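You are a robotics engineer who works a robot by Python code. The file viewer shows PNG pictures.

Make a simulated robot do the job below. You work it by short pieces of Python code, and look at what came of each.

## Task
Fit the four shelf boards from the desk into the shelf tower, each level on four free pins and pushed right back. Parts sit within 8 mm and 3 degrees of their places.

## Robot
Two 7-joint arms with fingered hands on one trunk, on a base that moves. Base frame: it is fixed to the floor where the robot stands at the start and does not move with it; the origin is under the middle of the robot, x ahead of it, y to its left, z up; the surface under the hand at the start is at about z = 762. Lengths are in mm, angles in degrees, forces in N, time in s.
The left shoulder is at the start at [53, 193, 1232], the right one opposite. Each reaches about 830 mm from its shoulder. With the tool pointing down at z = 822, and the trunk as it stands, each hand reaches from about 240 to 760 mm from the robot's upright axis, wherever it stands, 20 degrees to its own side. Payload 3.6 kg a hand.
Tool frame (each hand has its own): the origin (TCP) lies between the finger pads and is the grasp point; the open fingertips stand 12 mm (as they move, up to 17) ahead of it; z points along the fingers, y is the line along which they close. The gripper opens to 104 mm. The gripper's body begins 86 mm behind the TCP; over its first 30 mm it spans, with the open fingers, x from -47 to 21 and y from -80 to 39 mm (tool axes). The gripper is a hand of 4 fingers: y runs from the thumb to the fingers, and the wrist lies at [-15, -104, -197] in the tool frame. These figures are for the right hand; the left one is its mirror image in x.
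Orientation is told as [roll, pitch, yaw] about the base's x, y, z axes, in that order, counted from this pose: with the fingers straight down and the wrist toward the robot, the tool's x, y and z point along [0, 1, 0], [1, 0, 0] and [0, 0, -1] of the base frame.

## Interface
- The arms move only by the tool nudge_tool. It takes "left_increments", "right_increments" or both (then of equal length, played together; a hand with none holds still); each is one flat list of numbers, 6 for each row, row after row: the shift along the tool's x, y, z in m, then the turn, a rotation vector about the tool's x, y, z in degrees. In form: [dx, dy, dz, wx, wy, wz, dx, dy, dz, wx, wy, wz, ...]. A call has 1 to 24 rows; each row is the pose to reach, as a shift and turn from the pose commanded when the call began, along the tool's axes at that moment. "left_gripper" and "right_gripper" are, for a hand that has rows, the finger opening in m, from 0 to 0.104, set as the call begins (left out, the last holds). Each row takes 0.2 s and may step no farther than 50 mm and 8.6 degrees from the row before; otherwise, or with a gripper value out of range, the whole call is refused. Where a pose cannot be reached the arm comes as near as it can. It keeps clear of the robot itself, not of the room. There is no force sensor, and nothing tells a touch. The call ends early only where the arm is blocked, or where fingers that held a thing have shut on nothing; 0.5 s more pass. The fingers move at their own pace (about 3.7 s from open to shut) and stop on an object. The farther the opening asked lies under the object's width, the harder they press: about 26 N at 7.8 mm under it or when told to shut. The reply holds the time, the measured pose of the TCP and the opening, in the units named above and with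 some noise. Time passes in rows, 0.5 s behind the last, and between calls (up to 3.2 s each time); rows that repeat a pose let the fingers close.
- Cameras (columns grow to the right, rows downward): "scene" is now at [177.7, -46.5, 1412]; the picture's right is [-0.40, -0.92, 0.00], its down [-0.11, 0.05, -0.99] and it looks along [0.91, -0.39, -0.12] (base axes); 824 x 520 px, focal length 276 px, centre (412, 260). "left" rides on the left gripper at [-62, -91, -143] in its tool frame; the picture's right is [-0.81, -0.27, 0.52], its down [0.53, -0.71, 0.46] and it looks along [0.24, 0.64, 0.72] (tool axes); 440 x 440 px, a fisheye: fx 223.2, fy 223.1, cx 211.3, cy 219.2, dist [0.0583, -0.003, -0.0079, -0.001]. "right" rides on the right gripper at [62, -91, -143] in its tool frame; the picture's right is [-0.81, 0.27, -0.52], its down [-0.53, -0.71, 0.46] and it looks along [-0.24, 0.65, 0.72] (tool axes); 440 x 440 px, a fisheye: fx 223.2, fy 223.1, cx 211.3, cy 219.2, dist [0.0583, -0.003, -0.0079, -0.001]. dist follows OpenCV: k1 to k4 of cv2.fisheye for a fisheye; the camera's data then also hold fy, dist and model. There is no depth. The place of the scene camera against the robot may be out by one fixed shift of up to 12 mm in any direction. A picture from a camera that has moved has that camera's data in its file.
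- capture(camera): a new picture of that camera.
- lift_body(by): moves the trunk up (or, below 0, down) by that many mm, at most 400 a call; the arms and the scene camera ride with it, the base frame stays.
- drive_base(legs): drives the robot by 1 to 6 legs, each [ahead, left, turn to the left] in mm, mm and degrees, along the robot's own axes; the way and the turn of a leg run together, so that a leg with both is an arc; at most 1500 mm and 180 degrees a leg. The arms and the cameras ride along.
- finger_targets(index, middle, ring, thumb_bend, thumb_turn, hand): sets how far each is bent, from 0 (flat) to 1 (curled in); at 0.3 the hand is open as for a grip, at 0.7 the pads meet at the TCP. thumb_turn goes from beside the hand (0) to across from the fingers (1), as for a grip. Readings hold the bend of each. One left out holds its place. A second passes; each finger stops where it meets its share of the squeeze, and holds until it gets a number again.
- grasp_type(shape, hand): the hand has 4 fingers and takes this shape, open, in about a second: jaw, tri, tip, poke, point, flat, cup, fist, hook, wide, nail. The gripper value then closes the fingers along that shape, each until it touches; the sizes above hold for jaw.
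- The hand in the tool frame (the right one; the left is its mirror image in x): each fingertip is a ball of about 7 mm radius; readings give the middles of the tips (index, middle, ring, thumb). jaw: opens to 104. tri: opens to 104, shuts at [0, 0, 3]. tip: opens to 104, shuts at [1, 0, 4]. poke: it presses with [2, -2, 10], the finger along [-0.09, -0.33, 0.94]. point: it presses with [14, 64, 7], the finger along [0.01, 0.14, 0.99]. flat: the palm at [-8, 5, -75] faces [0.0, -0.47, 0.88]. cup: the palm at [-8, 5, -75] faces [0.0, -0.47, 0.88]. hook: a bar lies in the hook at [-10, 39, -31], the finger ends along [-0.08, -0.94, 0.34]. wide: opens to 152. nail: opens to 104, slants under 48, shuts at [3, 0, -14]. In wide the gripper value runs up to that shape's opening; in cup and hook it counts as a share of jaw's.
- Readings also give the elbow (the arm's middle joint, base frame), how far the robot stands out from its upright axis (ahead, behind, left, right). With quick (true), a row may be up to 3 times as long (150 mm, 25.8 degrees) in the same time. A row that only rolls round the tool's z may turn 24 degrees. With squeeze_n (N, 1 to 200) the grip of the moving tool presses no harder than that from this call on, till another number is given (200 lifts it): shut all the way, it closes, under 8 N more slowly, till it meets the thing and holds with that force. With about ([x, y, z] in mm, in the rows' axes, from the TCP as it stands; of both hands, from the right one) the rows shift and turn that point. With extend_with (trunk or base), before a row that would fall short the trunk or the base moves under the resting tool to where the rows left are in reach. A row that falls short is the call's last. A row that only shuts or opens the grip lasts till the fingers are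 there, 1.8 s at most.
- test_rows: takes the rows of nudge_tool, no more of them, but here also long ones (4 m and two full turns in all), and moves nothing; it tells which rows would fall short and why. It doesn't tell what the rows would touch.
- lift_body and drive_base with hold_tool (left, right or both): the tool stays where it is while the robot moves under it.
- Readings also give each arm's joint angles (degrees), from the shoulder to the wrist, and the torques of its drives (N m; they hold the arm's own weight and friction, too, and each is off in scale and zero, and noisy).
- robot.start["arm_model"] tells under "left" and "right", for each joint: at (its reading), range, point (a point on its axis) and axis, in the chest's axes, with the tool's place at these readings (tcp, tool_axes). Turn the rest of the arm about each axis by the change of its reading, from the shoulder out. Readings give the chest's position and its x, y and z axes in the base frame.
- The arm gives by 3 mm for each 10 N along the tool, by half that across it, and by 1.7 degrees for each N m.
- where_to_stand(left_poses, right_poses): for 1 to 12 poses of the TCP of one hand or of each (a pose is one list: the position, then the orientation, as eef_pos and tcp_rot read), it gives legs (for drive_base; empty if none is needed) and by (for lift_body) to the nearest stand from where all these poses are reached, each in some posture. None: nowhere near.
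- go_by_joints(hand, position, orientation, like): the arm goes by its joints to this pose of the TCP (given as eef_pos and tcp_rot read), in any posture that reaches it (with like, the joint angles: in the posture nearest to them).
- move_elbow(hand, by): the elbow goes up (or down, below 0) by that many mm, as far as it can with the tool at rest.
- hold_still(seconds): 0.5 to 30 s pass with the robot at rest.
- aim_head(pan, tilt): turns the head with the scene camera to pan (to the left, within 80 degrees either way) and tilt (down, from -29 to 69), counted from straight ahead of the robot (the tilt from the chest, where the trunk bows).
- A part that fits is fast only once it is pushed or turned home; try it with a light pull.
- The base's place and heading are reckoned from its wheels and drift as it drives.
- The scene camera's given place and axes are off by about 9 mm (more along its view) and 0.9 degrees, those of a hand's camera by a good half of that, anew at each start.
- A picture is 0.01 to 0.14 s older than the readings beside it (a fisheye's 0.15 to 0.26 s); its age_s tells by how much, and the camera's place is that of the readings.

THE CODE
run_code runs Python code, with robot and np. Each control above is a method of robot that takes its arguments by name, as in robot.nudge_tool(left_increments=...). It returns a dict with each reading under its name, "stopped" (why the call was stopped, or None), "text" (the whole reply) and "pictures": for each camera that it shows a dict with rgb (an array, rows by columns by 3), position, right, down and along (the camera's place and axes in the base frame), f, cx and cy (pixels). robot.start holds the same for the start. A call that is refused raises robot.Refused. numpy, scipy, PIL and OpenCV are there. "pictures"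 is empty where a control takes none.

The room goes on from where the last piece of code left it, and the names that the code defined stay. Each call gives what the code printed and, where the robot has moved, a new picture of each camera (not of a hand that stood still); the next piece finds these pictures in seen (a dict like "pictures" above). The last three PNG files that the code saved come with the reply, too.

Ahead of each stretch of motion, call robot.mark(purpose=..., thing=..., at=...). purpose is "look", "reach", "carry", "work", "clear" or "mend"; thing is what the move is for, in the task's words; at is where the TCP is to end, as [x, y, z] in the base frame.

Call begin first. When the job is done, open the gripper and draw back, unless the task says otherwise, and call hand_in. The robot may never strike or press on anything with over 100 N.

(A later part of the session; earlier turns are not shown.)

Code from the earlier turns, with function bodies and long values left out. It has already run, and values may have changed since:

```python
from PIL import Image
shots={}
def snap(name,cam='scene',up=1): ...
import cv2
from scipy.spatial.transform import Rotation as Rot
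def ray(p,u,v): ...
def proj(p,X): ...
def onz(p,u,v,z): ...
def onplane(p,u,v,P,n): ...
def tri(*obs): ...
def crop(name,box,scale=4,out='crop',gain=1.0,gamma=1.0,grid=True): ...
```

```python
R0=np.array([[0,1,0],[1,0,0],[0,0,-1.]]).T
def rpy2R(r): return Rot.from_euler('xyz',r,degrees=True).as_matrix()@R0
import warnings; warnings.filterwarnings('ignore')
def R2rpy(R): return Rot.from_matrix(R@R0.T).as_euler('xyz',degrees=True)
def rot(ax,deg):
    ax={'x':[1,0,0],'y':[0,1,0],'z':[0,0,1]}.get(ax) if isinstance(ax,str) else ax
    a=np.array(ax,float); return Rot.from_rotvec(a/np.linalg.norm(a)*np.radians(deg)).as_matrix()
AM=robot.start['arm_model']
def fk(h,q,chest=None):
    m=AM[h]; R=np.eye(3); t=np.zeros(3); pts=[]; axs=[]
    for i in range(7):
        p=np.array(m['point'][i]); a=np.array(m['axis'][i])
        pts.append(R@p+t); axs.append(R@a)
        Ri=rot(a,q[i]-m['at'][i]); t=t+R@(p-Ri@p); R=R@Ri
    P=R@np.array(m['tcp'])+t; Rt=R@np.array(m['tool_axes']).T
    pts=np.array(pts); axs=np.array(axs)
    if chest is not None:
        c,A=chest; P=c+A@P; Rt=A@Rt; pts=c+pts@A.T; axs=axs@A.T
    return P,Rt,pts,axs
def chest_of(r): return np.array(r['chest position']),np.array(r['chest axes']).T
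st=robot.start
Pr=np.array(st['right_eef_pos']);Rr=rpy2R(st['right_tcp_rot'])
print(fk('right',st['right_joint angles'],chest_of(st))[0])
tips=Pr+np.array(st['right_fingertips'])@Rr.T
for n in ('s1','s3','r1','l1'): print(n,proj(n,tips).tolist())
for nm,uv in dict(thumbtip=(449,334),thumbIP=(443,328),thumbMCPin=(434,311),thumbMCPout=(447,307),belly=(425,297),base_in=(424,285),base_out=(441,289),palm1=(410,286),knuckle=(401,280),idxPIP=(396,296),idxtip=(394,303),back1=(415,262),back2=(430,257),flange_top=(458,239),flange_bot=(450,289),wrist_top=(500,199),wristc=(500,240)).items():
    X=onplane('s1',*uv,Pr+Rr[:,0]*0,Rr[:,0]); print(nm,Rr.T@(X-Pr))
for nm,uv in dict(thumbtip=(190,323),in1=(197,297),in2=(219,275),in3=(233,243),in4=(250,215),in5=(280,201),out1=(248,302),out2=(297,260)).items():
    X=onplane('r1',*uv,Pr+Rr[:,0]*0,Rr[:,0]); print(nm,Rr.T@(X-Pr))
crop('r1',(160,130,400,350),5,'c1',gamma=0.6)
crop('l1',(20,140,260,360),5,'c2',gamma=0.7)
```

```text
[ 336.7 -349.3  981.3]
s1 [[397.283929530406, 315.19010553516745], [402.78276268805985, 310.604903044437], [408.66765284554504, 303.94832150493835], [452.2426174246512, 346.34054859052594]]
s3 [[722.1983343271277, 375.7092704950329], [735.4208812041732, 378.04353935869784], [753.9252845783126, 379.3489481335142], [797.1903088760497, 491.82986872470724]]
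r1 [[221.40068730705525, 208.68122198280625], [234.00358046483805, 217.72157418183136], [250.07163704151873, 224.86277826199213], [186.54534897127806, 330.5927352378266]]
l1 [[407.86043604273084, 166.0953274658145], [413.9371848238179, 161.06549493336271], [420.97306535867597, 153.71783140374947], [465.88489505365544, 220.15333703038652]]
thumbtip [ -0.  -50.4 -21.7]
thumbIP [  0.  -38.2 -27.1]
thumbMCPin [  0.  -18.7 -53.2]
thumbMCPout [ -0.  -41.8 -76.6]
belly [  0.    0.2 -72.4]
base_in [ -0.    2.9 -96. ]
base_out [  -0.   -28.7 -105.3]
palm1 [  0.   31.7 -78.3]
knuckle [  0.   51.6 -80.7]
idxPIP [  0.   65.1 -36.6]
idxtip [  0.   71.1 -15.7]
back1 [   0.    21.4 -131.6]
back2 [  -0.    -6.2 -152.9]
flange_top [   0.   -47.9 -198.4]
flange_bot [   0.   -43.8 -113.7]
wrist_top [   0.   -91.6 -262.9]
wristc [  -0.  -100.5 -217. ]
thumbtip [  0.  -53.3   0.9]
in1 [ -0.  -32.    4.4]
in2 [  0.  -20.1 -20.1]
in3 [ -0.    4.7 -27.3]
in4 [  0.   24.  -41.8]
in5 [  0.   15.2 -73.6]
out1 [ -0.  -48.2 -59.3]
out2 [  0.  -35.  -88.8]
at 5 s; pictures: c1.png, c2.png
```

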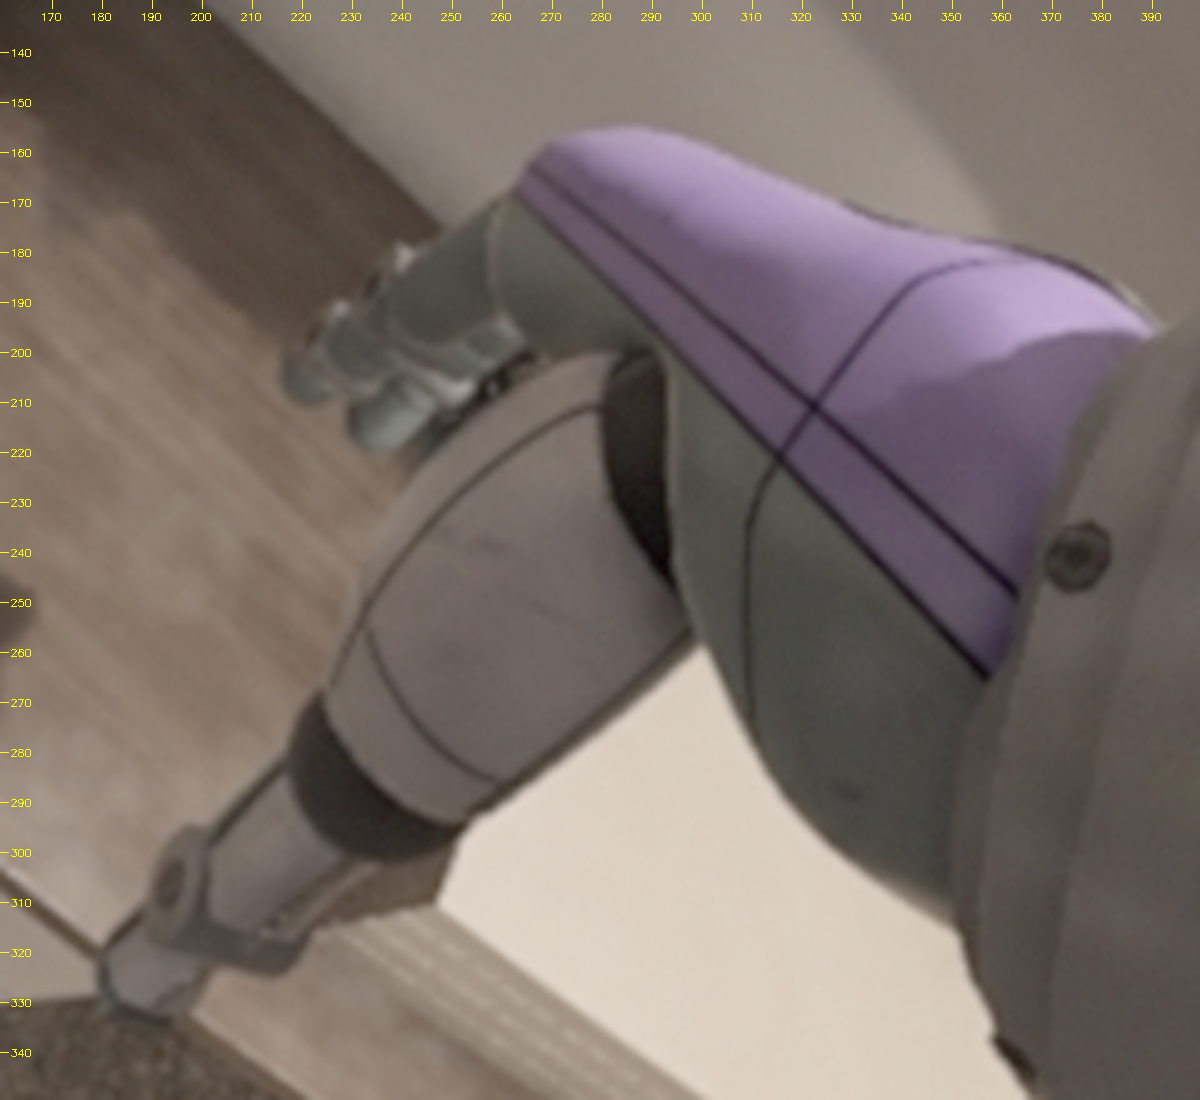

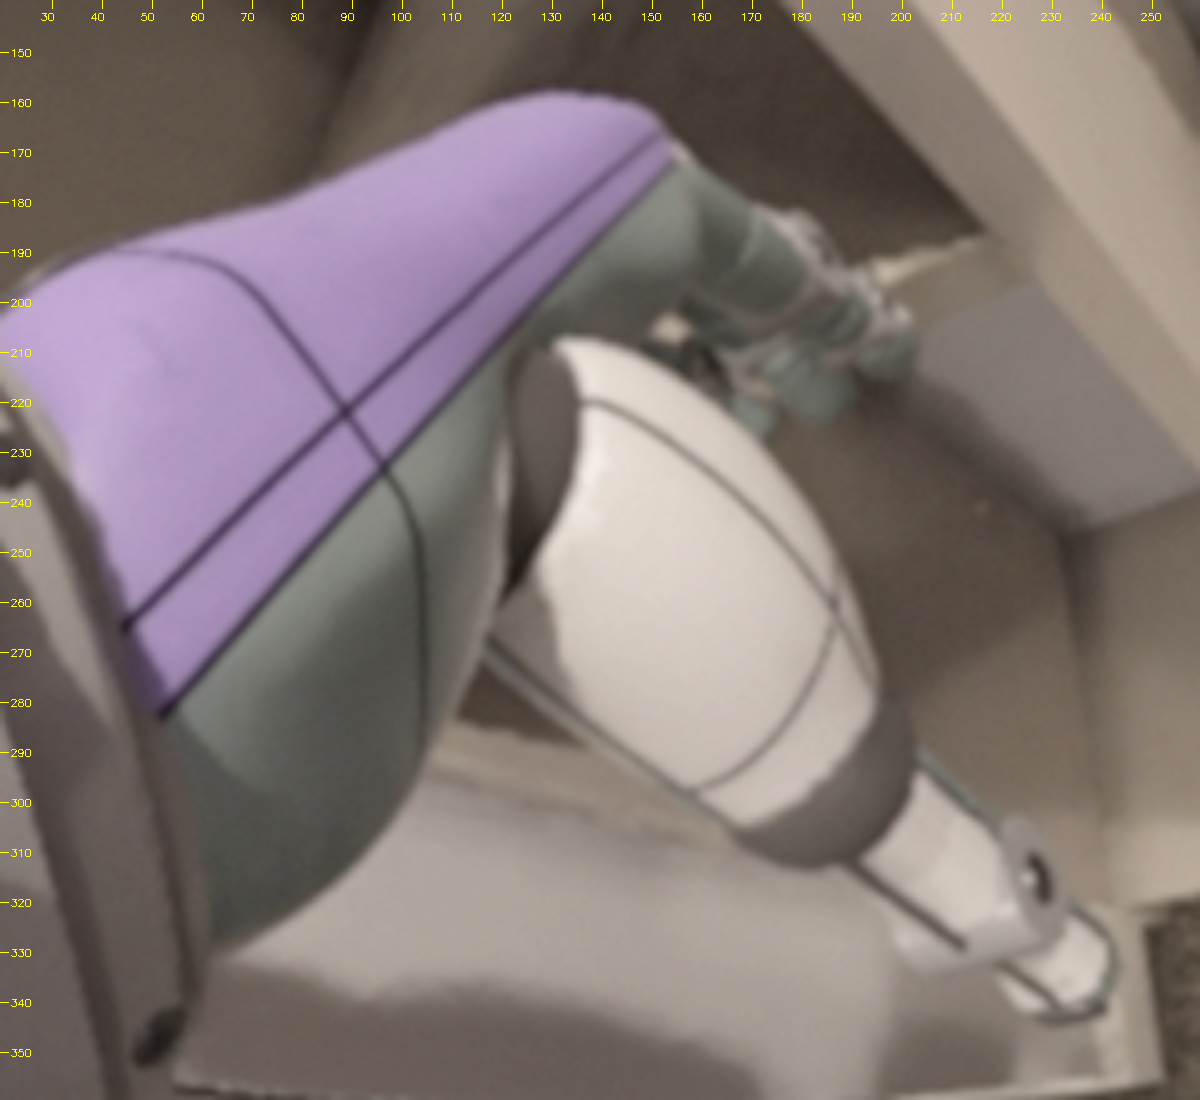

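```python
robot.mark(purpose='look',thing='free floor around the robot',at=[336.5,-348.9,981.6])
r=robot.aim_head(pan=80,tilt=20); snap('s4')
r=robot.aim_head(pan=-80,tilt=20); snap('s5')
```

```text
at 9 s; pictures: scene, s4.png, s5.png
```

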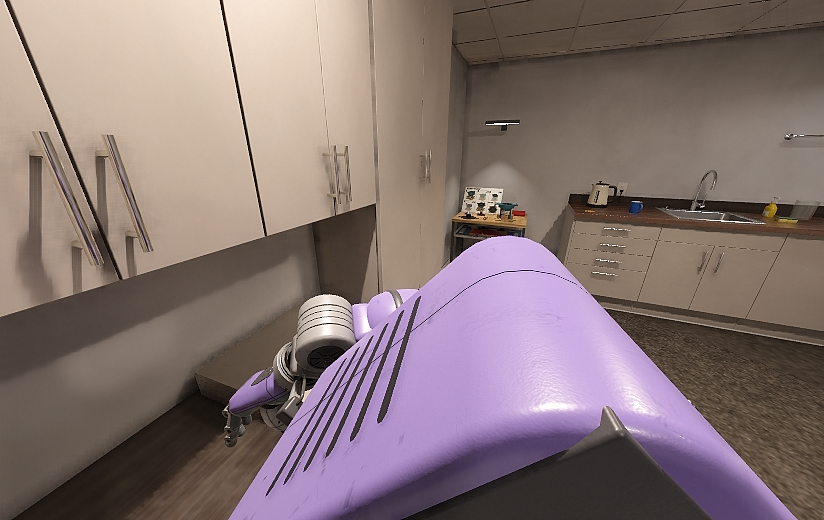

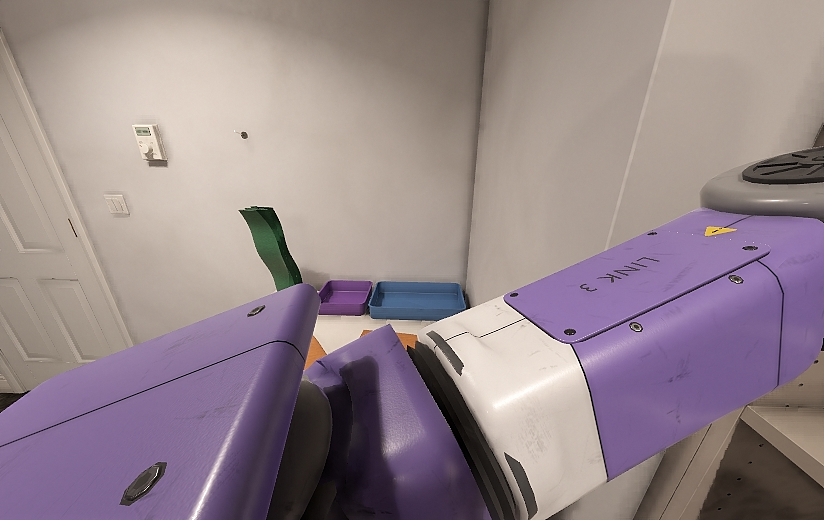

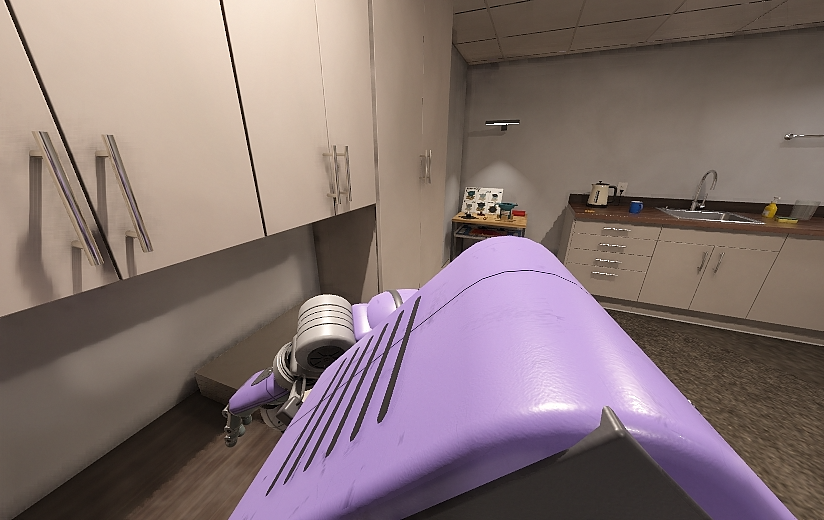

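```python
from scipy.optimize import least_squares
RH=np.array([[0,-1,0],[0,0,-1],[1,0,0.]]).T   # fingers ahead, thumb on top
def Ra(alpha): return rot('y',-alpha)@RH
CH0=chest_of(st); CH0=(CH0[0]-np.array([-1.9,1.9,0])*0,CH0[1])
def ik(h,P,R,q0,chest=CH0,elbow_out=None,w=0.02):
    lo,hi=np.array(AM[h]['range']).T
    q0=np.clip(np.array(q0,float),lo+1,hi-1)
    def f(q):
        p,r,pts,ax=fk(h,q,chest)
        e=[(p-P),np.degrees(Rot.from_matrix(r@R.T).as_rotvec())*5,(q-q0)*w]
        if elbow_out is not None: e.append([(q[1]-elbow_out)*0.5])
        return np.concatenate(e)
    s=least_squares(f,q0,bounds=(lo,hi)); return s.x,np.linalg.norm(s.fun[:6])
print(fk('right',st['right_joint angles'],CH0)[2])
print(fk('right',[0,0,0,2,0,0,0],CH0)[2])
rng=np.random.default_rng(0)
for nm,P,a in [('drag',[520,-130,800],-50),('grip',[500,-130,830],15),('top',[520,-130,1400],15),('topfar',[720,-130,1400],15),('lowfar',[650,-130,780],15)]:
    sols=[]
    for i in range(14):
        lo,hi=np.array(AM['right']['range']).T
        q0=np.r_[30,25,0,80,rng.uniform(lo[4:],hi[4:])]
        q,e=ik('right',np.array(P),Ra(a),q0,elbow_out=25,w=0.001)
        if e<1 and not any(np.abs(q-s_).max()<10 for s_ in sols): sols.append(q)
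    for q in sols: print(nm,q,fk('right',q,CH0)[2][3])
```

```text
[[  53.7 -124.9 1231.9]
 [  53.7 -192.9 1231.9]
 [  20.5 -274.5 1200.2]
 [ -29.9 -474.9 1123.8]
 [  64.1 -455.6 1135.9]
 [ 231.9 -364.1 1178.4]
 [ 265.1 -364.2 1134.6]]
[[  53.7 -124.9 1231.9]
 [  53.7 -192.9 1231.9]
 [  18.7 -193.  1145.1]
 [ -35.7 -192.9  931.6]
 [ -94.5 -192.9  854.8]
 [-161.2 -192.9  670.7]
 [-180.  -193.   619. ]]
drag [  61.6   25.   -53.6   86.5   43.   -92.1 -135.4] [ 253.7 -303.6 1017.6]
drag [  61.5   25.   -53.5   86.5 -137.    92.1   44.6] [ 253.5 -303.6 1017.5]
drag [ 108.3   25.  -126.4   86.5  -94.8   50.6   65.2] [ 344.6 -303.6 1196.3]
grip [  21.8   25.   -43.7  101.   -47.7  -45.5 -102.9] [  74.1 -306.6  940.6]
grip [ 21.8  25.  -43.7 101.  132.3  45.5  77.1] [  74.  -306.6  940.6]
top [ 112.7   29.3  -41.8  122.6   41.  -115.  -123.8] [ 334.8 -328.8 1257.5]
top [ 112.7   29.3  -41.7  122.6 -139.   115.    56.2] [ 334.8 -328.9 1257.5]
topfar [ 122.6   25.   -64.5   77.4   41.5  -75.4 -133.2] [ 340.1 -301.  1298.8]
topfar [ 122.5   25.   -64.4   77.4 -138.6   75.4   46.8] [ 340.1 -301.  1298.6]
lowfar [ 65.2  18.8 -90.   55.9 142.7  43.5 118.8] [ 262.6 -266.  1010.1]
lowfar [ 65.2  18.8 -90.   55.9 -37.3 -43.5 -61.1] [ 262.6 -265.9 1010.1]
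at 9 s; pictures: none, as the robot has not moved
```

```python
S={'r':st}
def upd(r,show=True):
    S['r']=r
    if show:
        print('t',r['t'],'stopped',r['stopped'],'base',r['robot x, y, heading'],'chest',r['chest position'],'trunk',r['trunk travel left (down, up)'])
        for h in ('left','right'):
            print(h[0],r[h+'_eef_pos'],r[h+'_tcp_rot'],'w',r[h+'_width'],r[h+'_bend'],'q',r[h+'_joint angles'],'tau',r[h+'_joint torques'])
    return r
def base(r=None):
    r=r or S['r']; x,y,a=r['robot x, y, heading']; return np.array([x,y,0.]),rot('z',a)
def snap(name,cam='scene',up=1,save=True):
    r=robot.capture(camera=cam); p=dict(r['pictures'][cam]); p['read']=S['r']; p['cam']=cam; shots[name]=p
    if save:
        im=Image.fromarray(p['rgb'].astype('uint8'))
        if up!=1: im=im.resize((im.width*up,im.height*up),Image.BICUBIC)
        im.save(name+'.png')
    return p
for n in shots:
    shots[n]=dict(shots[n]); shots[n]['read']=st; shots[n]['cam']={'s':'scene','l':'left','r':'right'}[n[0]]
robot.mark(purpose='reach',thing='top shelf board on the desk',at=[330,-850,900])
r=upd(robot.drive_base(legs=[[-300,0,-12.3]]))
r=upd(robot.aim_head(pan=0,tilt=30),False)
for i in range(10):
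    lo,hi=np.array(AM['left']['range']).T
    q0=np.r_[60,25,rng.uniform(-50,50),80,rng.uniform(lo[4:],hi[4:])]
    q,e=ik('left',np.array([450,130,900]),Ra(-50),q0,elbow_out=25,w=0.001)
    if e<1: print(q,fk('left',q,CH0)[2][3])
print(ik('right',np.array([450,-130,900]),Ra(-50),[61,25,-53,86,43,-92,-135],elbow_out=25,w=0.001))
```

```text
t 11.9 stopped None base [-303.4, 33.7, -12.7] chest [-270.4, 26.8, 1240.1] trunk [-460.0, 76.0]
l [22.5, -103.6, 1131.3] [-0.1, 0.0, -12.4] w 103.9 [0.3, 0.3, 0.3, 0.3, 0.97] q [130.6, 10.6, -83.9, 126.4, -103.1, 102.6, -66.6] tau [12.31, 1.46, 6.06, -1.62, -0.64, 0.18, 0.22]
r [-51.1, -378.7, 981.3] [0.0, -0.1, -12.5] w 103.7 [0.3, 0.3, 0.3, 0.3, 0.97] q [-24.4, 60.6, 45.4, 141.7, 55.9, -69.9, 29.7] tau [2.33, 10.33, 4.56, 2.85, -0.28, 0.66, 0.05]
[  55.6   27.3  -41.5  114.1 -135.6  115.    53.1] [ 230.6  318.3 1006.1]
[  55.6   27.3  -41.5  114.1 -135.6  115.    53.1] [ 230.6  318.3 1006.1]
[  55.6   27.3  -41.5  114.1 -135.6  115.    53.1] [ 230.6  318.3 1006.1]
[  55.6   27.3  -41.5  114.1 -135.6  115.    53.1] [ 230.6  318.3 1006.1]
(array([  55.7,   27.2,  -41.6,  114.1,   44.4, -115. , -126.8]), np.float64(0.1266958097635965))
at 14 s; pictures: scene, right, left
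```

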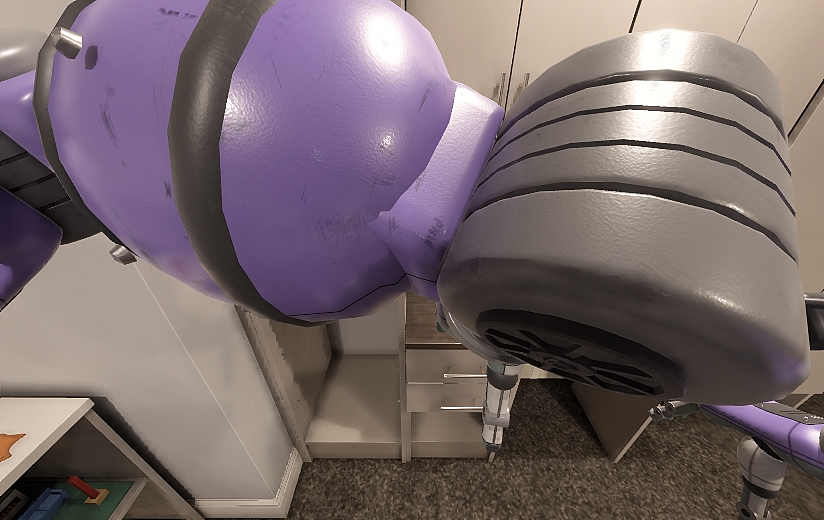

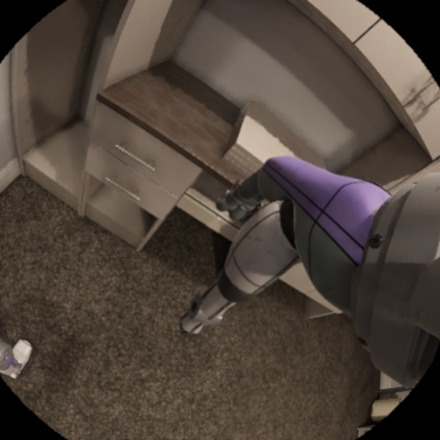

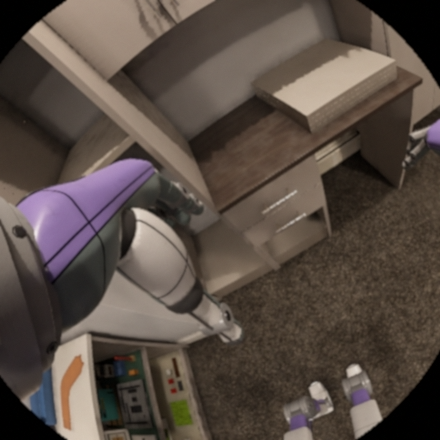

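```python
snap('s6',save=False);snap('l2','left',save=False);snap('r2','right',save=False)
def W(P,R=None):
    o,B=base(); return (o+B@np.array(P,float)) if R is None else (o+B@np.array(P,float),B@R)
for h,sg in (('left',1),('right',-1)):
    P=np.array([520,sg*130,850.]); R=Ra(-48)
    q,e=ik(h,P,R,[61,25,-53,86,43,-92,-135],elbow_out=25,w=0.001); print(q,e)
    Pw,Rw=W(P,R)
    robot.mark(purpose='reach',thing='top shelf board on the desk',at=Pw.round().tolist())
    try: r=upd(robot.go_by_joints(hand=h,position=Pw.tolist(),orientation=R2rpy(Rw).tolist(),like=q.tolist()))
    except robot.Refused as ex: print('refused',ex); break
snap('s7')
```

```text
[  60.8   25.   -47.2   94.5   41.2 -100.4 -135. ] 6.972770241273454e-06
t 18.8 stopped None base [-303.7, 33.8, -12.7] chest [-270.1, 26.8, 1240.4] trunk [-460.0, 76.0]
l [232.9, 44.7, 849.9] [-0.1, 42.0, 167.3] w 104.0 [0.3, 0.3, 0.3, 0.3, 0.97] q [61.8, 25.2, -48.8, 94.1, 42.1, -99.6, -134.3] tau [13.58, 1.48, 5.02, 4.82, -0.12, 0.0, 0.15]
r [-50.8, -378.8, 981.1] [0.0, 0.0, -12.5] w 103.7 [0.3, 0.3, 0.3, 0.3, 0.97] q [-24.5, 60.6, 45.3, 141.6, 55.8, -69.8, 29.7] tau [1.95, 11.46, 4.68, 2.72, -0.22, 0.6, 0.07]
[  61.    25.   -47.5   94.4   41.4 -100.3 -134.8] 6.7245051126996124e-06
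t 22.1 stopped None base [-303.7, 33.8, -12.7] chest [-269.9, 26.9, 1239.9] trunk [-460.0, 76.0]
l [233.2, 45.1, 849.9] [-0.1, 42.2, 167.2] w 104.0 [0.3, 0.3, 0.3, 0.3, 0.97] q [61.8, 25.3, -48.7, 94.2, 42.1, -99.7, -134.3] tau [13.73, 1.25, 5.15, 4.43, -0.05, -0.06, 0.11]
r [174.9, -207.4, 849.9] [-0.1, 42.2, 167.3] w 103.7 [0.3, 0.3, 0.3, 0.3, 0.97] q [61.6, 26.1, -48.7, 94.8, 42.4, -99.3, -133.9] tau [12.99, 2.25, 4.08, 5.24, -0.12, 0.03, -0.01]
at 22 s; pictures: scene, right, left, s7.png
```

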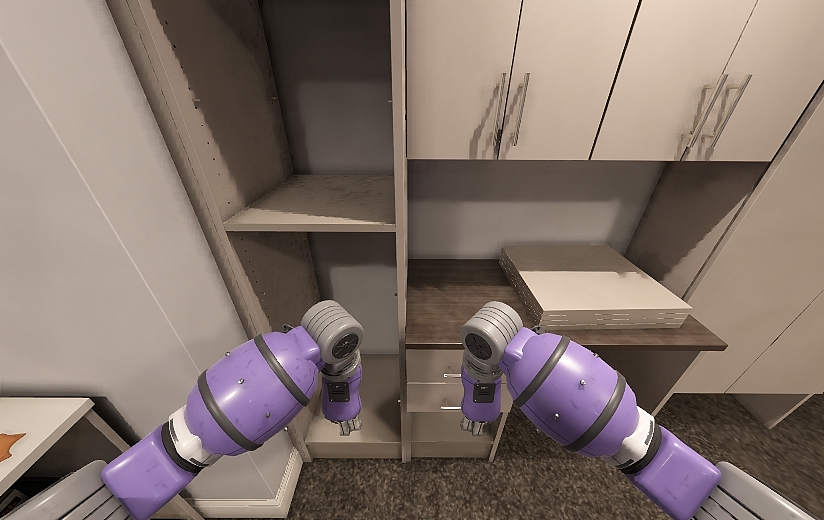

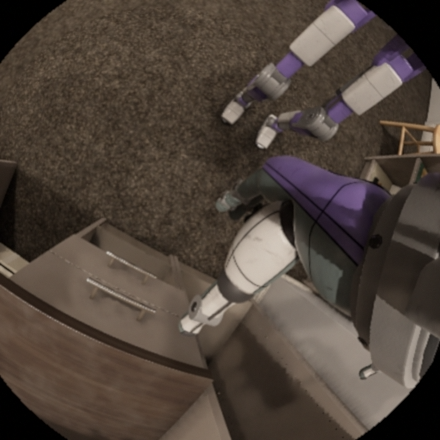

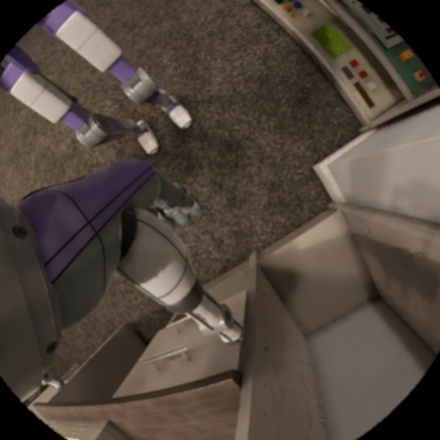

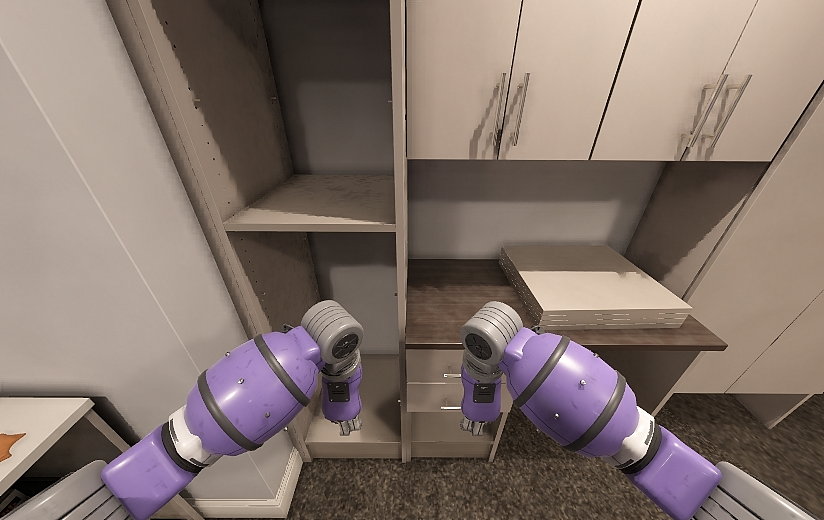

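```python
snap('l3','left',save=False);snap('r3','right',save=False)
def snapavg(name,cam='scene',n=4):
    a=[snap(name,cam,save=False)['rgb'].astype(float) for _ in range(n)]
    shots[name]['rgb']=np.mean(a,0); return shots[name]
snapavg('s7')
crop('s7',(170,60,420,310),5,'c1',gamma=0.6)
crop('s7',(480,220,740,370),5,'c2',gamma=0.7)
crop('s7',(270,330,520,480),5,'c3',gamma=0.6)
print({a:b for a,b in shots['s7'].items() if a not in('rgb','read')})
```

```text
{'position': array([-125.6,   -4.7, 1365.2]), 'right': array([-0.2, -1. ,  0. ]), 'down': array([-0.5,  0.1, -0.9]), 'along': array([ 0.8, -0.2, -0.5]), 'f': 276.1, 'cx': 412.0, 'cy': 260.0, 'age_s': 0.029, 'cam': 'scene'}
at 22 s; pictures: c1.png, c2.png, c3.png
```

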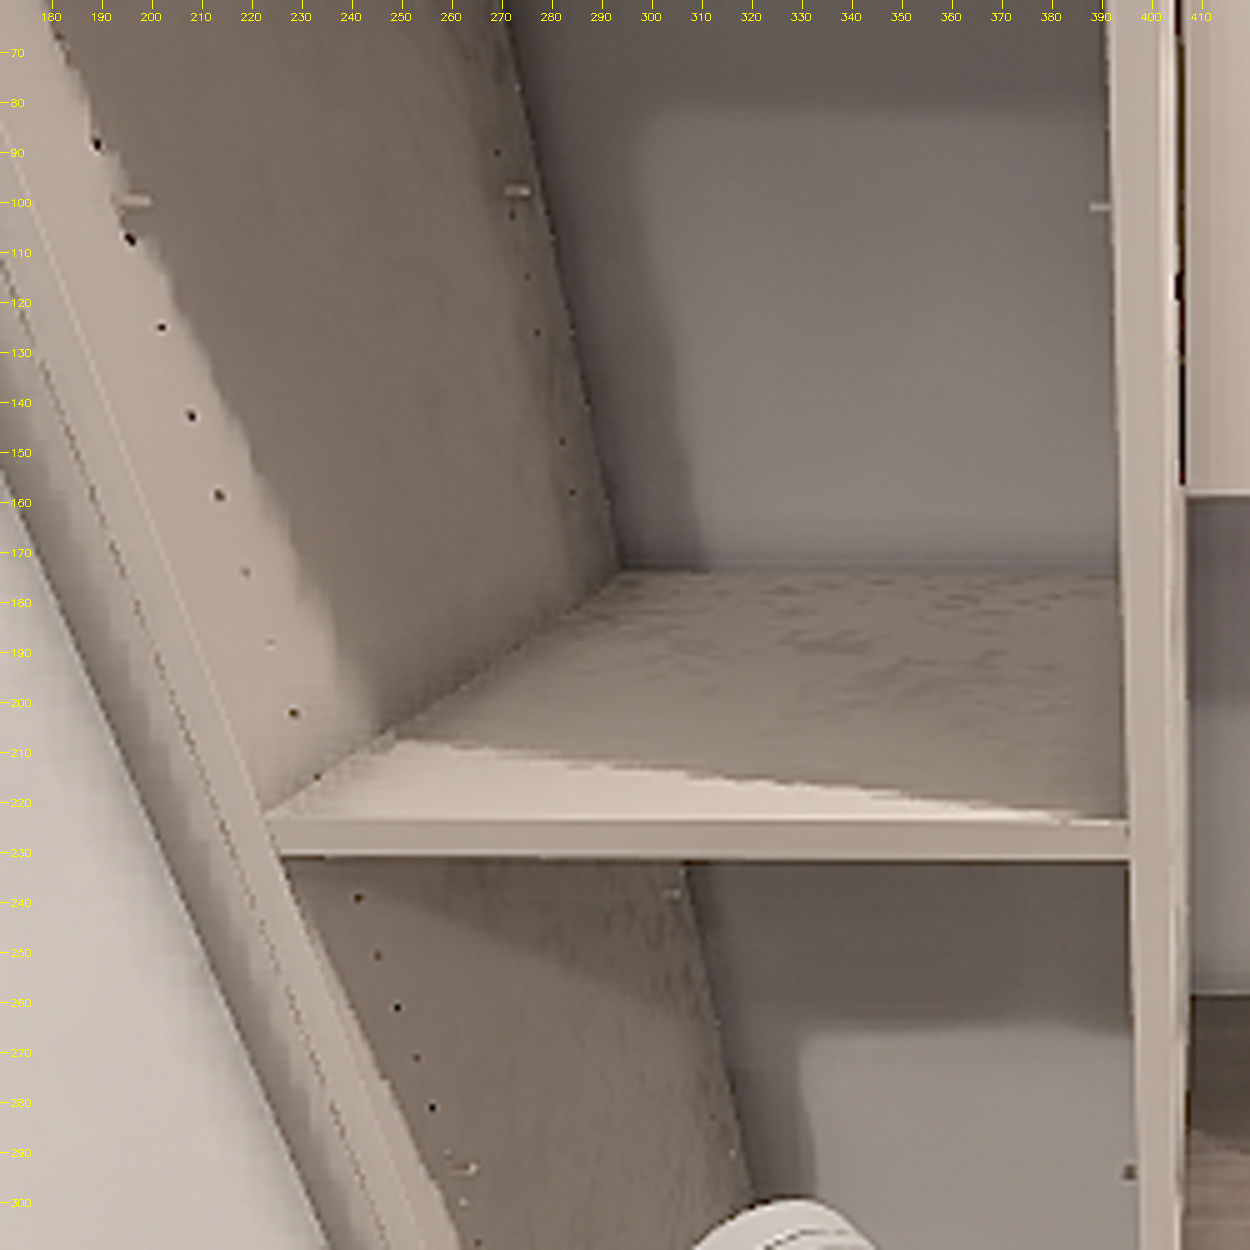

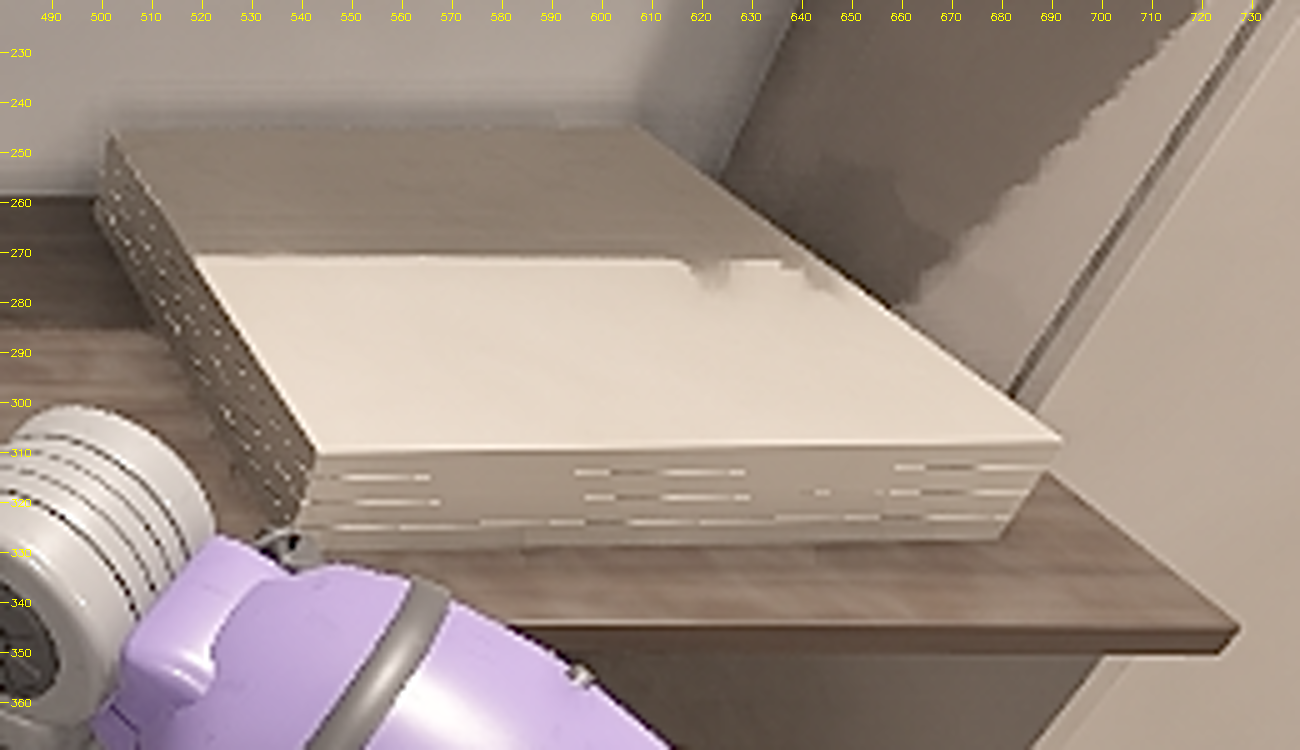

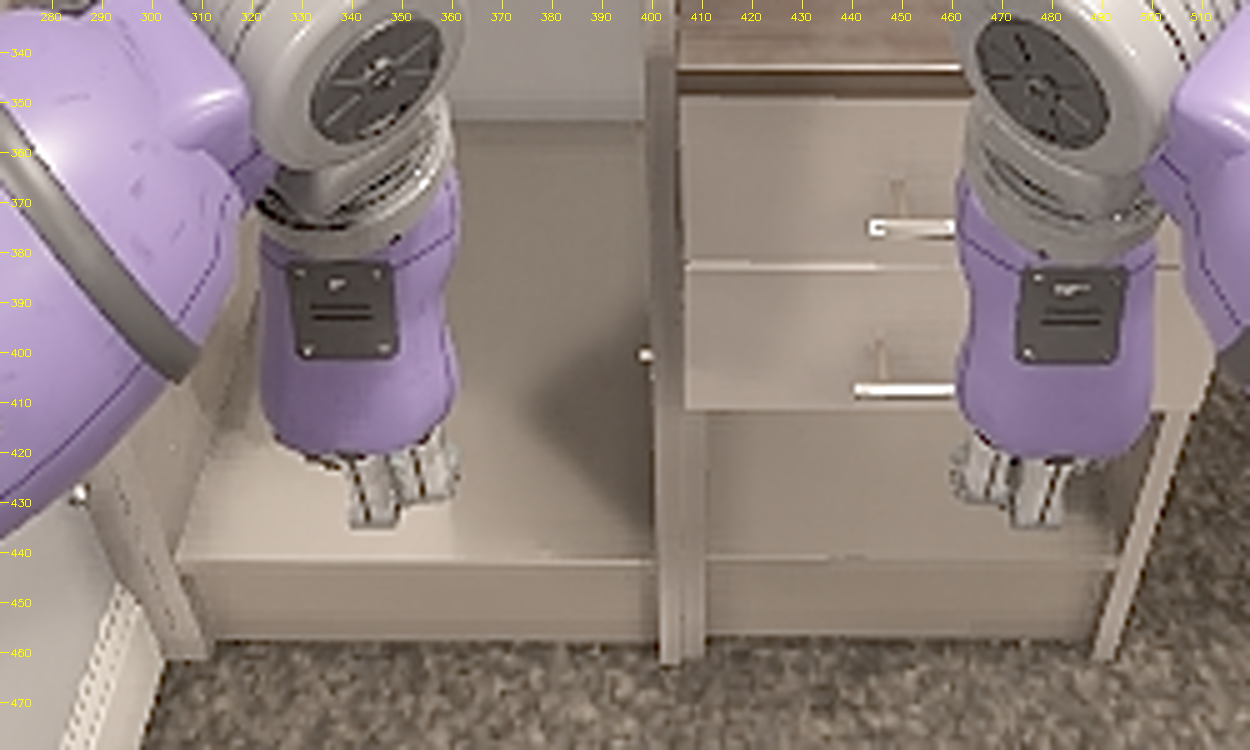

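```python
from scipy.ndimage import map_coordinates, gaussian_filter1d
PAR={};PRI={}
def addp(k,v,s=None):
    if k not in PAR: PAR[k]=float(v)
    if s is not None: PRI[k]=(float(v),s)
for c,(sr,stt) in dict(scene=(0.9,9),left=(0.5,4),right=(0.5,4)).items():
    for a in 'xyz': addp(c+'_r'+a,0,sr); addp(c+'_t'+a,0,stt)
for a in 'xyz': addp('sh'+a,0,7)
addp('fs',0,0.5)
for k,v in dict(W=440,t=20,D=410,us=8,z1=1075,tb=18,z2=1640,z0=100,uf=10,ud=-40,vd=-1000,Dw=420,uc=-5,zc=1250,pf=45,pb=370,pl=15,p4=1365,p3=800,p2=540,p1=280,su=15,sv=-420,sa=1.5,bw=435,bd=400).items(): addp(k,v,200)
addp('zd',762,2)
STAND={}
def addstand(k,u,v,a): addp('u'+k,u,500);addp('v'+k,v,500);addp('a'+k,a,20)
addstand('A',-465,-10,12.3); addstand('B',-765,-40,0)
for n in ('s0','s1','s2','s3','s4','s5','l0','r0','l1','r1'): shots[n]['stand']='A'
for n in ('s6','s7','l2','r2','l3','r3'): shots[n]['stand']='B'
def Rz(a):
    c,s=np.cos(np.radians(a)),np.sin(np.radians(a)); return np.array([[c,-s,0],[s,c,0],[0,0,1]])
def camR(n,P=None):
    "corrected camera in the robot's own frame"
    P=P or PAR; p=shots[n]; o,B=base(p['read']); c=p['cam']
    R=B.T@np.c_[p['right'],p['down'],p['along']]; x=B.T@(p['position']-o)
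    x=x+R@np.array([P[c+'_t'+a] for a in 'xyz'])
    if c=='scene': x=x+np.array([P['sh'+a] for a in 'xyz'])
    R=R@cv2.Rodrigues(np.radians([P[c+'_r'+a] for a in 'xyz']))[0]
    q=dict(p); q.update(position=x,right=R[:,0],down=R[:,1],along=R[:,2])
    if c=='scene': q['f']=p['f']*(1+P['fs']/100); q['cx']=p['cx']-0.5; q['cy']=p['cy']-0.5
    return q
def standT(k,P=None):
    P=P or PAR; return np.array([P['u'+k],P['v'+k],0]),Rz(P['a'+k])
def camF(n,P=None):
    q=camR(n,P); o,B=standT(q['stand'],P)
    q.update(position=o+B@q['position'],right=B@q['right'],down=B@q['down'],along=B@q['along']); return q
def stk(P,i,j,k=4):  # i: 0 front 1 back ; j: 0 left 1 right
    return np.array([P['su'],P['sv'],P['zd']+k*P['tb']])+Rz(P['sa'])@np.array([i*P['bd'],-j*P['bw'],0])
_cc={}
def ev(e,P):
    if callable(e): return e(P)
    if e not in _cc: _cc[e]=compile(e,'e','eval')
    return np.array(eval(_cc[e],{'stk':lambda *a:stk(P,*a),'np':np},P),float)
def toolR(r,h):
    o,B=base(r); return B.T@(np.array(r[h+'_eef_pos'])-o),B.T@rpy2R(r[h+'_tcp_rot'])
def tipF(n,h,i):
    r=shots[n]['read']; p,R=toolR(r,h); x=p+R@np.array(r[h+'_fingertips'][i])
    def f(P):
        o,B=standT(shots[n]['stand'],P); return o+B@x
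    return f
OBS=[]
def ob(n,e,u,v,s=0.7): OBS.append((n,e,np.array([u,v],float),s))
for e,u,v in [('pf,W,p4',193.3,99.6),('pf,W-pl,p4',199.8,99.6),('pb,W,p4',270.8,97.5),('pb,W-pl,p4',275.7,97.5),('pf,pl,p4',387.7,101),('D,W,z1',293.7,173.3),('us,W,z1',223.3,223.3),('us,W,z1-tb',226,230.7),('us,0,z1',395.5,224),('us,0,z1-tb',395.8,231.4),('0,W,0',312.3,461.3),('0,0,0',401.7,462.2),('0,-t,0',405.7,462.2),('ud,-t,zd',405,343),('ud,vd,zd',727.7,345),('stk(0,0)',543,309.7),('stk(0,1)',692,307.3),('stk(1,0)',501.3,245.3),('stk(1,1)',607,244.3),('stk(0,1,0)',679.5,327.3),('stk(1,0,0)',498.3,262),('pf,W-pl,p3',265,293),('pf,pl,p3',394.3,294),('pb,W-pl/2,p3',304.3,238),('pf,pl,p1',397.8,400.3)]: ob('s7',e,u,v)
for e,u,v in [('us,W,z2',279,284.5),('us,1,z2',562,238),('us,1,z2+tb',558.5,222.7),('D,W,z2',399,330.7),('D,0,z2',548,320.5),('pf,W,p4',263.5,485),('pf,W-pl,p4',273,484.5),('pb,W,p4',387,438),('pb,W-pl,p4',392.7,438),('pb,pl,p4',569.7,452.3),('pb,0,p4',576.5,452.7)]: ob('s2',e,u,v)
for e,u,v in [('D,W,z2',165,127),('pb,W,p4',162,248),('pb,W-pl,p4',170,248),('pf,pl,p4',340.7,273)]: ob('s0',e,u,v)
for e,u,v in [('us,W,z1',297,174.5),('us,W,z1-tb',300.5,186),('D,W,z0',410.5,307.5),('0,W,0',369.5,401),('0,0,0',452,444.5),('0,-t,0',458,447),('ud,-t,zd',496,383.5),('pf,W-pl/2,p3',341,260),('pf,W-pl/2,p2',355,318),('pf,W-pl/2,p1',365.5,357),('pf,pl/2,p3',505.5,318.5),('pf,pl/2,p2',481,371.5),('pf,pl/2,p1',466.5,404),('pb,W-pl/2,p2',406,246),('pb,W-pl/2,p1',406.5,289),('pb,pl/2,p2',507,278.5),('pb,pl/2,p1',491.5,318.7),('stk(0,0)',767.7,440.7),('stk(0,0,0)',727.5,450.2),('stk(1,0)',698.5,270.2),('stk(1,0,0)',676.7,288.5)]: ob('s3',e,u,v)
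for e,u,v in [('stk(1,0)',366,247.7),('stk(1,1)',455,212.5),('stk(1,0,0)',366.8,266),('ud,-t,zd',308,457)]: ob('s1',e,u,v,1)
for n,h,i,u,v in [('s1','right',0,395,303.5),('s1','right',3,448.5,334.5),('s3','right',0,713,364),('s3','right',3,786,477),('s3','left',3,544,347),('s1','left',3,236,435),('s3','left',0,506.5,238),('s3','left',1,520.5,243)]: ob(n,tipF(n,h,i),u,v,3)
ODO=[('A','B',st,shots['s7']['read'])]
EDG={}
def rays(p,uv):
    uv=np.atleast_2d(uv)
    if p.get('model')=='fisheye':
        xd=(uv[:,0]-p['cx'])/p['f']; yd=(uv[:,1]-p['cy'])/p['fy']; td=np.maximum(np.hypot(xd,yd),1e-9); t=td.copy(); k=p['dist']
        for _ in range(6):
            t-=(t*(1+k[0]*t**2+k[1]*t**4+k[2]*t**6+k[3]*t**8)-td)/(1+3*k[0]*t**2+5*k[1]*t**4+7*k[2]*t**6+9*k[3]*t**8)
        d=np.c_[np.sin(t)*xd/td,np.sin(t)*yd/td,np.cos(t)]
    else: d=np.c_[(uv[:,0]-p['cx'])/p['f'],(uv[:,1]-p['cy'])/p['f'],np.ones(len(uv))]
    w=d@np.array([p['right'],p['down'],p['along']]); return w/np.linalg.norm(w,axis=1)[:,None]
def resid(P,names=None,detail=False):
    C={}; out=[]; det=[]
    def cam(n):
        if n not in C: C[n]=camF(n,P)
        return C[n]
    for n,e,uv,s in OBS:
        if names and n not in names: continue
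        d=np.nan_to_num(proj(cam(n),ev(e,P))[0]-uv,nan=100); out.append(d/s); det.append((n,e if isinstance(e,str) else 'tip',d))
    for n,L in EDG.items():
        if names and n not in names: continue
        c=cam(n)
        for (a,b),uv,s in L:
            nn=np.cross(ev(a,P)-c['position'],ev(b,P)-c['position']); nn/=np.linalg.norm(nn)
            d=rays(c,uv)@nn*c['f']; out.append(d/s); det.append((n,(a,b),np.array([d.mean(),d.std(),len(d)])))
    for k1,k2,r1,r2 in ODO:
        o1,B1=base(r1);o2,B2=base(r2); d=B1.T@(o2-o1); da=r2['robot x, y, heading'][2]-r1['robot x, y, heading'][2]
        f1,F1=standT(k1,P);f2,F2=standT(k2,P); e=np.r_[(F1.T@(f2-f1)-d)[:2],P['a'+k2]-P['a'+k1]-da]; sg=3+0.012*np.linalg.norm(d)
        out.append(e/np.array([sg,sg,0.6])); det.append(('odo',k1+k2,e))
    return det if detail else np.concatenate(out)
def solve(keys=None,names=None,show=True):
    keys=keys or list(PAR)
    def f(x):
        P=dict(PAR);P.update(zip(keys,x))
        return np.r_[resid(P,names),[(P[k]-PRI[k][0])/PRI[k][1] for k in keys if k in PRI]]
    s=least_squares(f,[PAR[k] for k in keys],loss='soft_l1',f_scale=1.5,max_nfev=30,x_scale='jac')
    PAR.update(zip(keys,map(float,s.x))); sd=np.sqrt(np.diag(np.linalg.pinv(s.jac.T@s.jac)))
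    if show: print('cost %.0f n %d'%(s.cost,len(s.fun)),', '.join('%s %.2f±%.2f'%(k,v,e) for k,v,e in zip(keys,s.x,sd)))
solve()
for d in resid(PAR,detail=True):
    if np.abs(d[2]).max()>1.0: print(d)
```

```text
cost 43 n 204 scene_rx -0.95±0.07, scene_tx 5.45±1.73, scene_ry 0.23±0.08, scene_ty 6.45±1.18, scene_rz -0.19±0.05, scene_tz -3.02±1.55, left_rx -0.00±0.50, left_tx -0.00±4.00, left_ry 0.00±0.50, left_ty -0.00±4.00, left_rz 0.00±0.50, left_tz 0.00±4.00, right_rx -0.00±0.50, right_tx 0.00±4.00, right_ry -0.00±0.50, right_ty 0.00±4.00, right_rz -0.00±0.50, right_tz -0.00±4.00, shx 0.91±2.24, shy 4.51±2.03, shz 0.89±2.67, fs 0.34±0.26, W 387.24±2.25, t 19.89±1.12, D 437.95±5.35, us 0.48±2.99, z1 1110.19±2.46, tb 19.01±0.29, z2 1602.31±3.57, z0 155.77±9.74, uf 10.00±200.00, ud -30.90±2.58, vd -924.04±5.62, Dw 420.00±200.00, uc -5.00±200.00, zc 1250.00±200.00, pf 41.71±3.12, pb 385.65±4.73, pl 12.27±0.67, p4 1349.26±2.66, p3 879.14±3.12, p2 630.83±4.86, p1 376.75±6.05, su 23.78±2.88, sv -410.06±2.43, sa 1.72±0.19, bw 433.62±3.15, bd 385.91±2.80, zd 762.23±1.86, uA -451.14±2.95, vA -0.13±1.72, aA 12.57±0.10, uB -752.97±3.01, vB -36.10±2.44, aB 0.00±0.13
('s2', 'pf,W,p4', array([ 1.5, -1.7]))
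('s3', '0,-t,0', array([-2.1, -0.3]))
('s1', 'tip', array([-0.3,  2.1]))
('s1', 'tip', array([0.2, 1.3]))
('s3', 'tip', array([1.9, 2.6]))
('s3', 'tip', array([-1.5,  1.1]))
('s3', 'tip', array([-2. , -6.3]))
('s1', 'tip', array([-1.9, -3.3]))
('s3', 'tip', array([28.3,  9.3]))
('s3', 'tip', array([-2.1,  1.9]))
at 22 s; pictures: none, as the robot has not moved
```

```python
OBS=[o for o in OBS if not (o[0]=='s3' and abs(o[2][0]-506.5)<.01)]
from scipy.optimize import minimize
def R2(a): return Rz(a)[:2,:2]
def rect(c,a,d=386,w=434): return c+np.array([[-d/2,-w/2],[d/2,-w/2],[d/2,w/2],[-d/2,w/2]])@R2(a).T
def clip(A,B):
    out=list(A)
    for i in range(len(B)):
        a,b=B[i],B[(i+1)%len(B)]; inp=out; out=[]
        sd=lambda p:(b[0]-a[0])*(p[1]-a[1])-(b[1]-a[1])*(p[0]-a[0])
        for j in range(len(inp)):
            p,q=inp[j],inp[(j+1)%len(inp)]
            if sd(p)>=-1e-6: out.append(p)
            if sd(p)*sd(q)<-1e-9: out.append(p+(q-p)*sd(p)/(sd(p)-sd(q)))
    return np.array(out)
C0=((stk(PAR,0,0)+stk(PAR,1,1))/2)[:2]; SUP=rect(C0,PAR['sa']); DESK=np.array([[-31,-924],[438,-924],[438,-20],[-31,-20.]])
def loads(pts,c):
    A=np.c_[np.ones(len(pts)),pts-c]; act=np.ones(len(pts),bool)
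    for _ in range(30):
        x=np.linalg.lstsq(A[act].T@A[act],[1,0,0],rcond=None)[0]; w=A@x; na=w>0
        if (na==act).all() or na.sum()<2: break
        act=na
    return np.maximum(w,0)
def simdrag(path,hl,c,a,sup,dense=False):
    tr=[]
    for H in path:
        pts=clip(rect(c,a),sup)
        if dense:
            g=np.stack(np.meshgrid(np.arange(-30,440,15.),np.arange(-920,0,15.)),-1).reshape(-1,2); ok=np.ones(len(g),bool)
            for i in range(len(pts)):
                p,q=pts[i],pts[(i+1)%len(pts)]; ok&=((q[0]-p[0])*(g[:,1]-p[1])-(q[1]-p[1])*(g[:,0]-p[0]))>=-1e-6
            pts=g[ok]
        w=loads(pts,c); h=c+R2(a)@hl; d=H-h; rr=pts-h
        om=np.linspace(-1,1,801)*np.linalg.norm(d)/150
        cost=(np.hypot(d[0]-om[:,None]*rr[:,1],d[1]+om[:,None]*rr[:,0])*w).sum(1)
        a=a+np.degrees(om[cost.argmin()]); c=H-R2(a)@hl; k=rect(c,a)
        tr.append([*H,*c,a,k[:,0].max(),k[:,1].min()])
    return np.array(tr)
def poly(pts,step=5):
    pts=np.array(pts,float); s=np.r_[0,np.cumsum(np.linalg.norm(np.diff(pts,axis=0),axis=1))]; t=np.linspace(0,s[-1],int(s[-1]/step)+2)[1:]
    return np.stack([np.interp(t,s,pts[:,i]) for i in range(pts.shape[1])],1)
print(C0)
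for nm,hl,way in [('CCW',np.array([-158,182.]),[[-60,-315],[-120,-380],[-165,-480],[-175,-590],[-150,-700],[-100,-790],[-75,-825]]),
                  ('CW',np.array([-158,-182.]),[[-55,-850],[-120,-780],[-165,-680],[-175,-570],[-150,-460],[-100,-370],[-75,-335]])]:
    h0=C0+R2(PAR['sa'])@hl; path=poly([h0]+way)
    for sn,sup in (('stack',SUP),('desk',DESK)):
        for dense in (False,True):
            tr=simdrag(path,hl,C0,PAR['sa'],sup,dense)
            print(nm,sn,dense,'end c,a',tr[-1,2:5],'min cu',tr[:,2].min().round(),'cv range',tr[:,3].min().round(),tr[:,3].max().round(),'umax',tr[:,5].max().round(),'vmin',tr[:,6].min().round())
```

```text
[ 223.2 -621. ]
CCW stack False end c,a [ 139.7 -715.5   76.1] min cu 63.0 cv range -716.0 -493.0 umax 419.0 vmin -955.0
CCW stack True end c,a [  -2.2 -595.2  121.5] min cu -2.0 cv range -617.0 -492.0 umax 419.0 vmin -873.0
CCW desk False end c,a [ 159.4 -768.8   62.5] min cu 52.0 cv range -769.0 -493.0 umax 441.0 vmin -1040.0
CCW desk True end c,a [  76.8 -637.8  100. ] min cu 65.0 cv range -638.0 -493.0 umax 419.0 vmin -866.0
CW stack False end c,a [ 128.  -464.9  -81.6] min cu 66.0 cv range -690.0 -465.0 umax 418.0 vmin -932.0
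CW stack True end c,a [  -5.8 -565.9 -122.3] min cu -6.0 cv range -698.0 -566.0 umax 418.0 vmin -978.0
CW desk False end c,a [ 152.5 -414.6  -68.3] min cu 62.0 cv range -689.0 -415.0 umax 425.0 vmin -929.0
CW desk True end c,a [  42.7 -545.3 -109.8] min cu 43.0 cv range -696.0 -545.0 umax 418.0 vmin -960.0
at 22 s; pictures: none, as the robot has not moved
```

```python
robot.mark(purpose='reach',thing='top shelf board on the desk',at=[450,-730,900])
rprev=S['r']
r=upd(robot.drive_base(legs=[[223,-516,0]]))
def newstand(k,kprev,rprev,r):
    o1,B1=base(rprev);o2,B2=base(r); f1,F1=standT(kprev); p=f1+F1@B1.T@(o2-o1)
    addstand(k,p[0],p[1],PAR['a'+kprev]+r['robot x, y, heading'][2]-rprev['robot x, y, heading'][2]); ODO.append((kprev,k,rprev,r)); S['stand']=k
    print('stand',k,[round(PAR[c+k],1) for c in 'uva'])
newstand('C','B',rprev,r)
def shot(name,cam='scene',n=3):
    snapavg(name,cam,n); shots[name]['stand']=S['stand']
shot('s8');shot('l4','left');shot('r4','right')
```

```text
t 27.3 stopped None base [-195.0, -532.1, -12.3] chest [-159.7, -537.8, 1238.5] trunk [-460.0, 76.0]
l [343.0, -518.1, 849.8] [0.1, 42.1, 167.3] w 104.0 [0.3, 0.3, 0.3, 0.3, 0.97] q [61.8, 25.3, -48.7, 94.2, 42.1, -99.7, -134.3] tau [13.62, 1.46, 5.04, 4.7, -0.04, -0.04, 0.11]
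r [285.0, -771.9, 850.5] [-0.2, 42.2, 167.1] w 103.7 [0.3, 0.3, 0.3, 0.3, 0.97] q [61.5, 26.2, -48.6, 94.9, 42.5, -99.2, -133.8] tau [13.06, 2.13, 4.13, 5.22, -0.09, 0.0, 0.09]
stand C [-522.5, -564.2, 0.4]
at 27 s; pictures: scene, right, left
```

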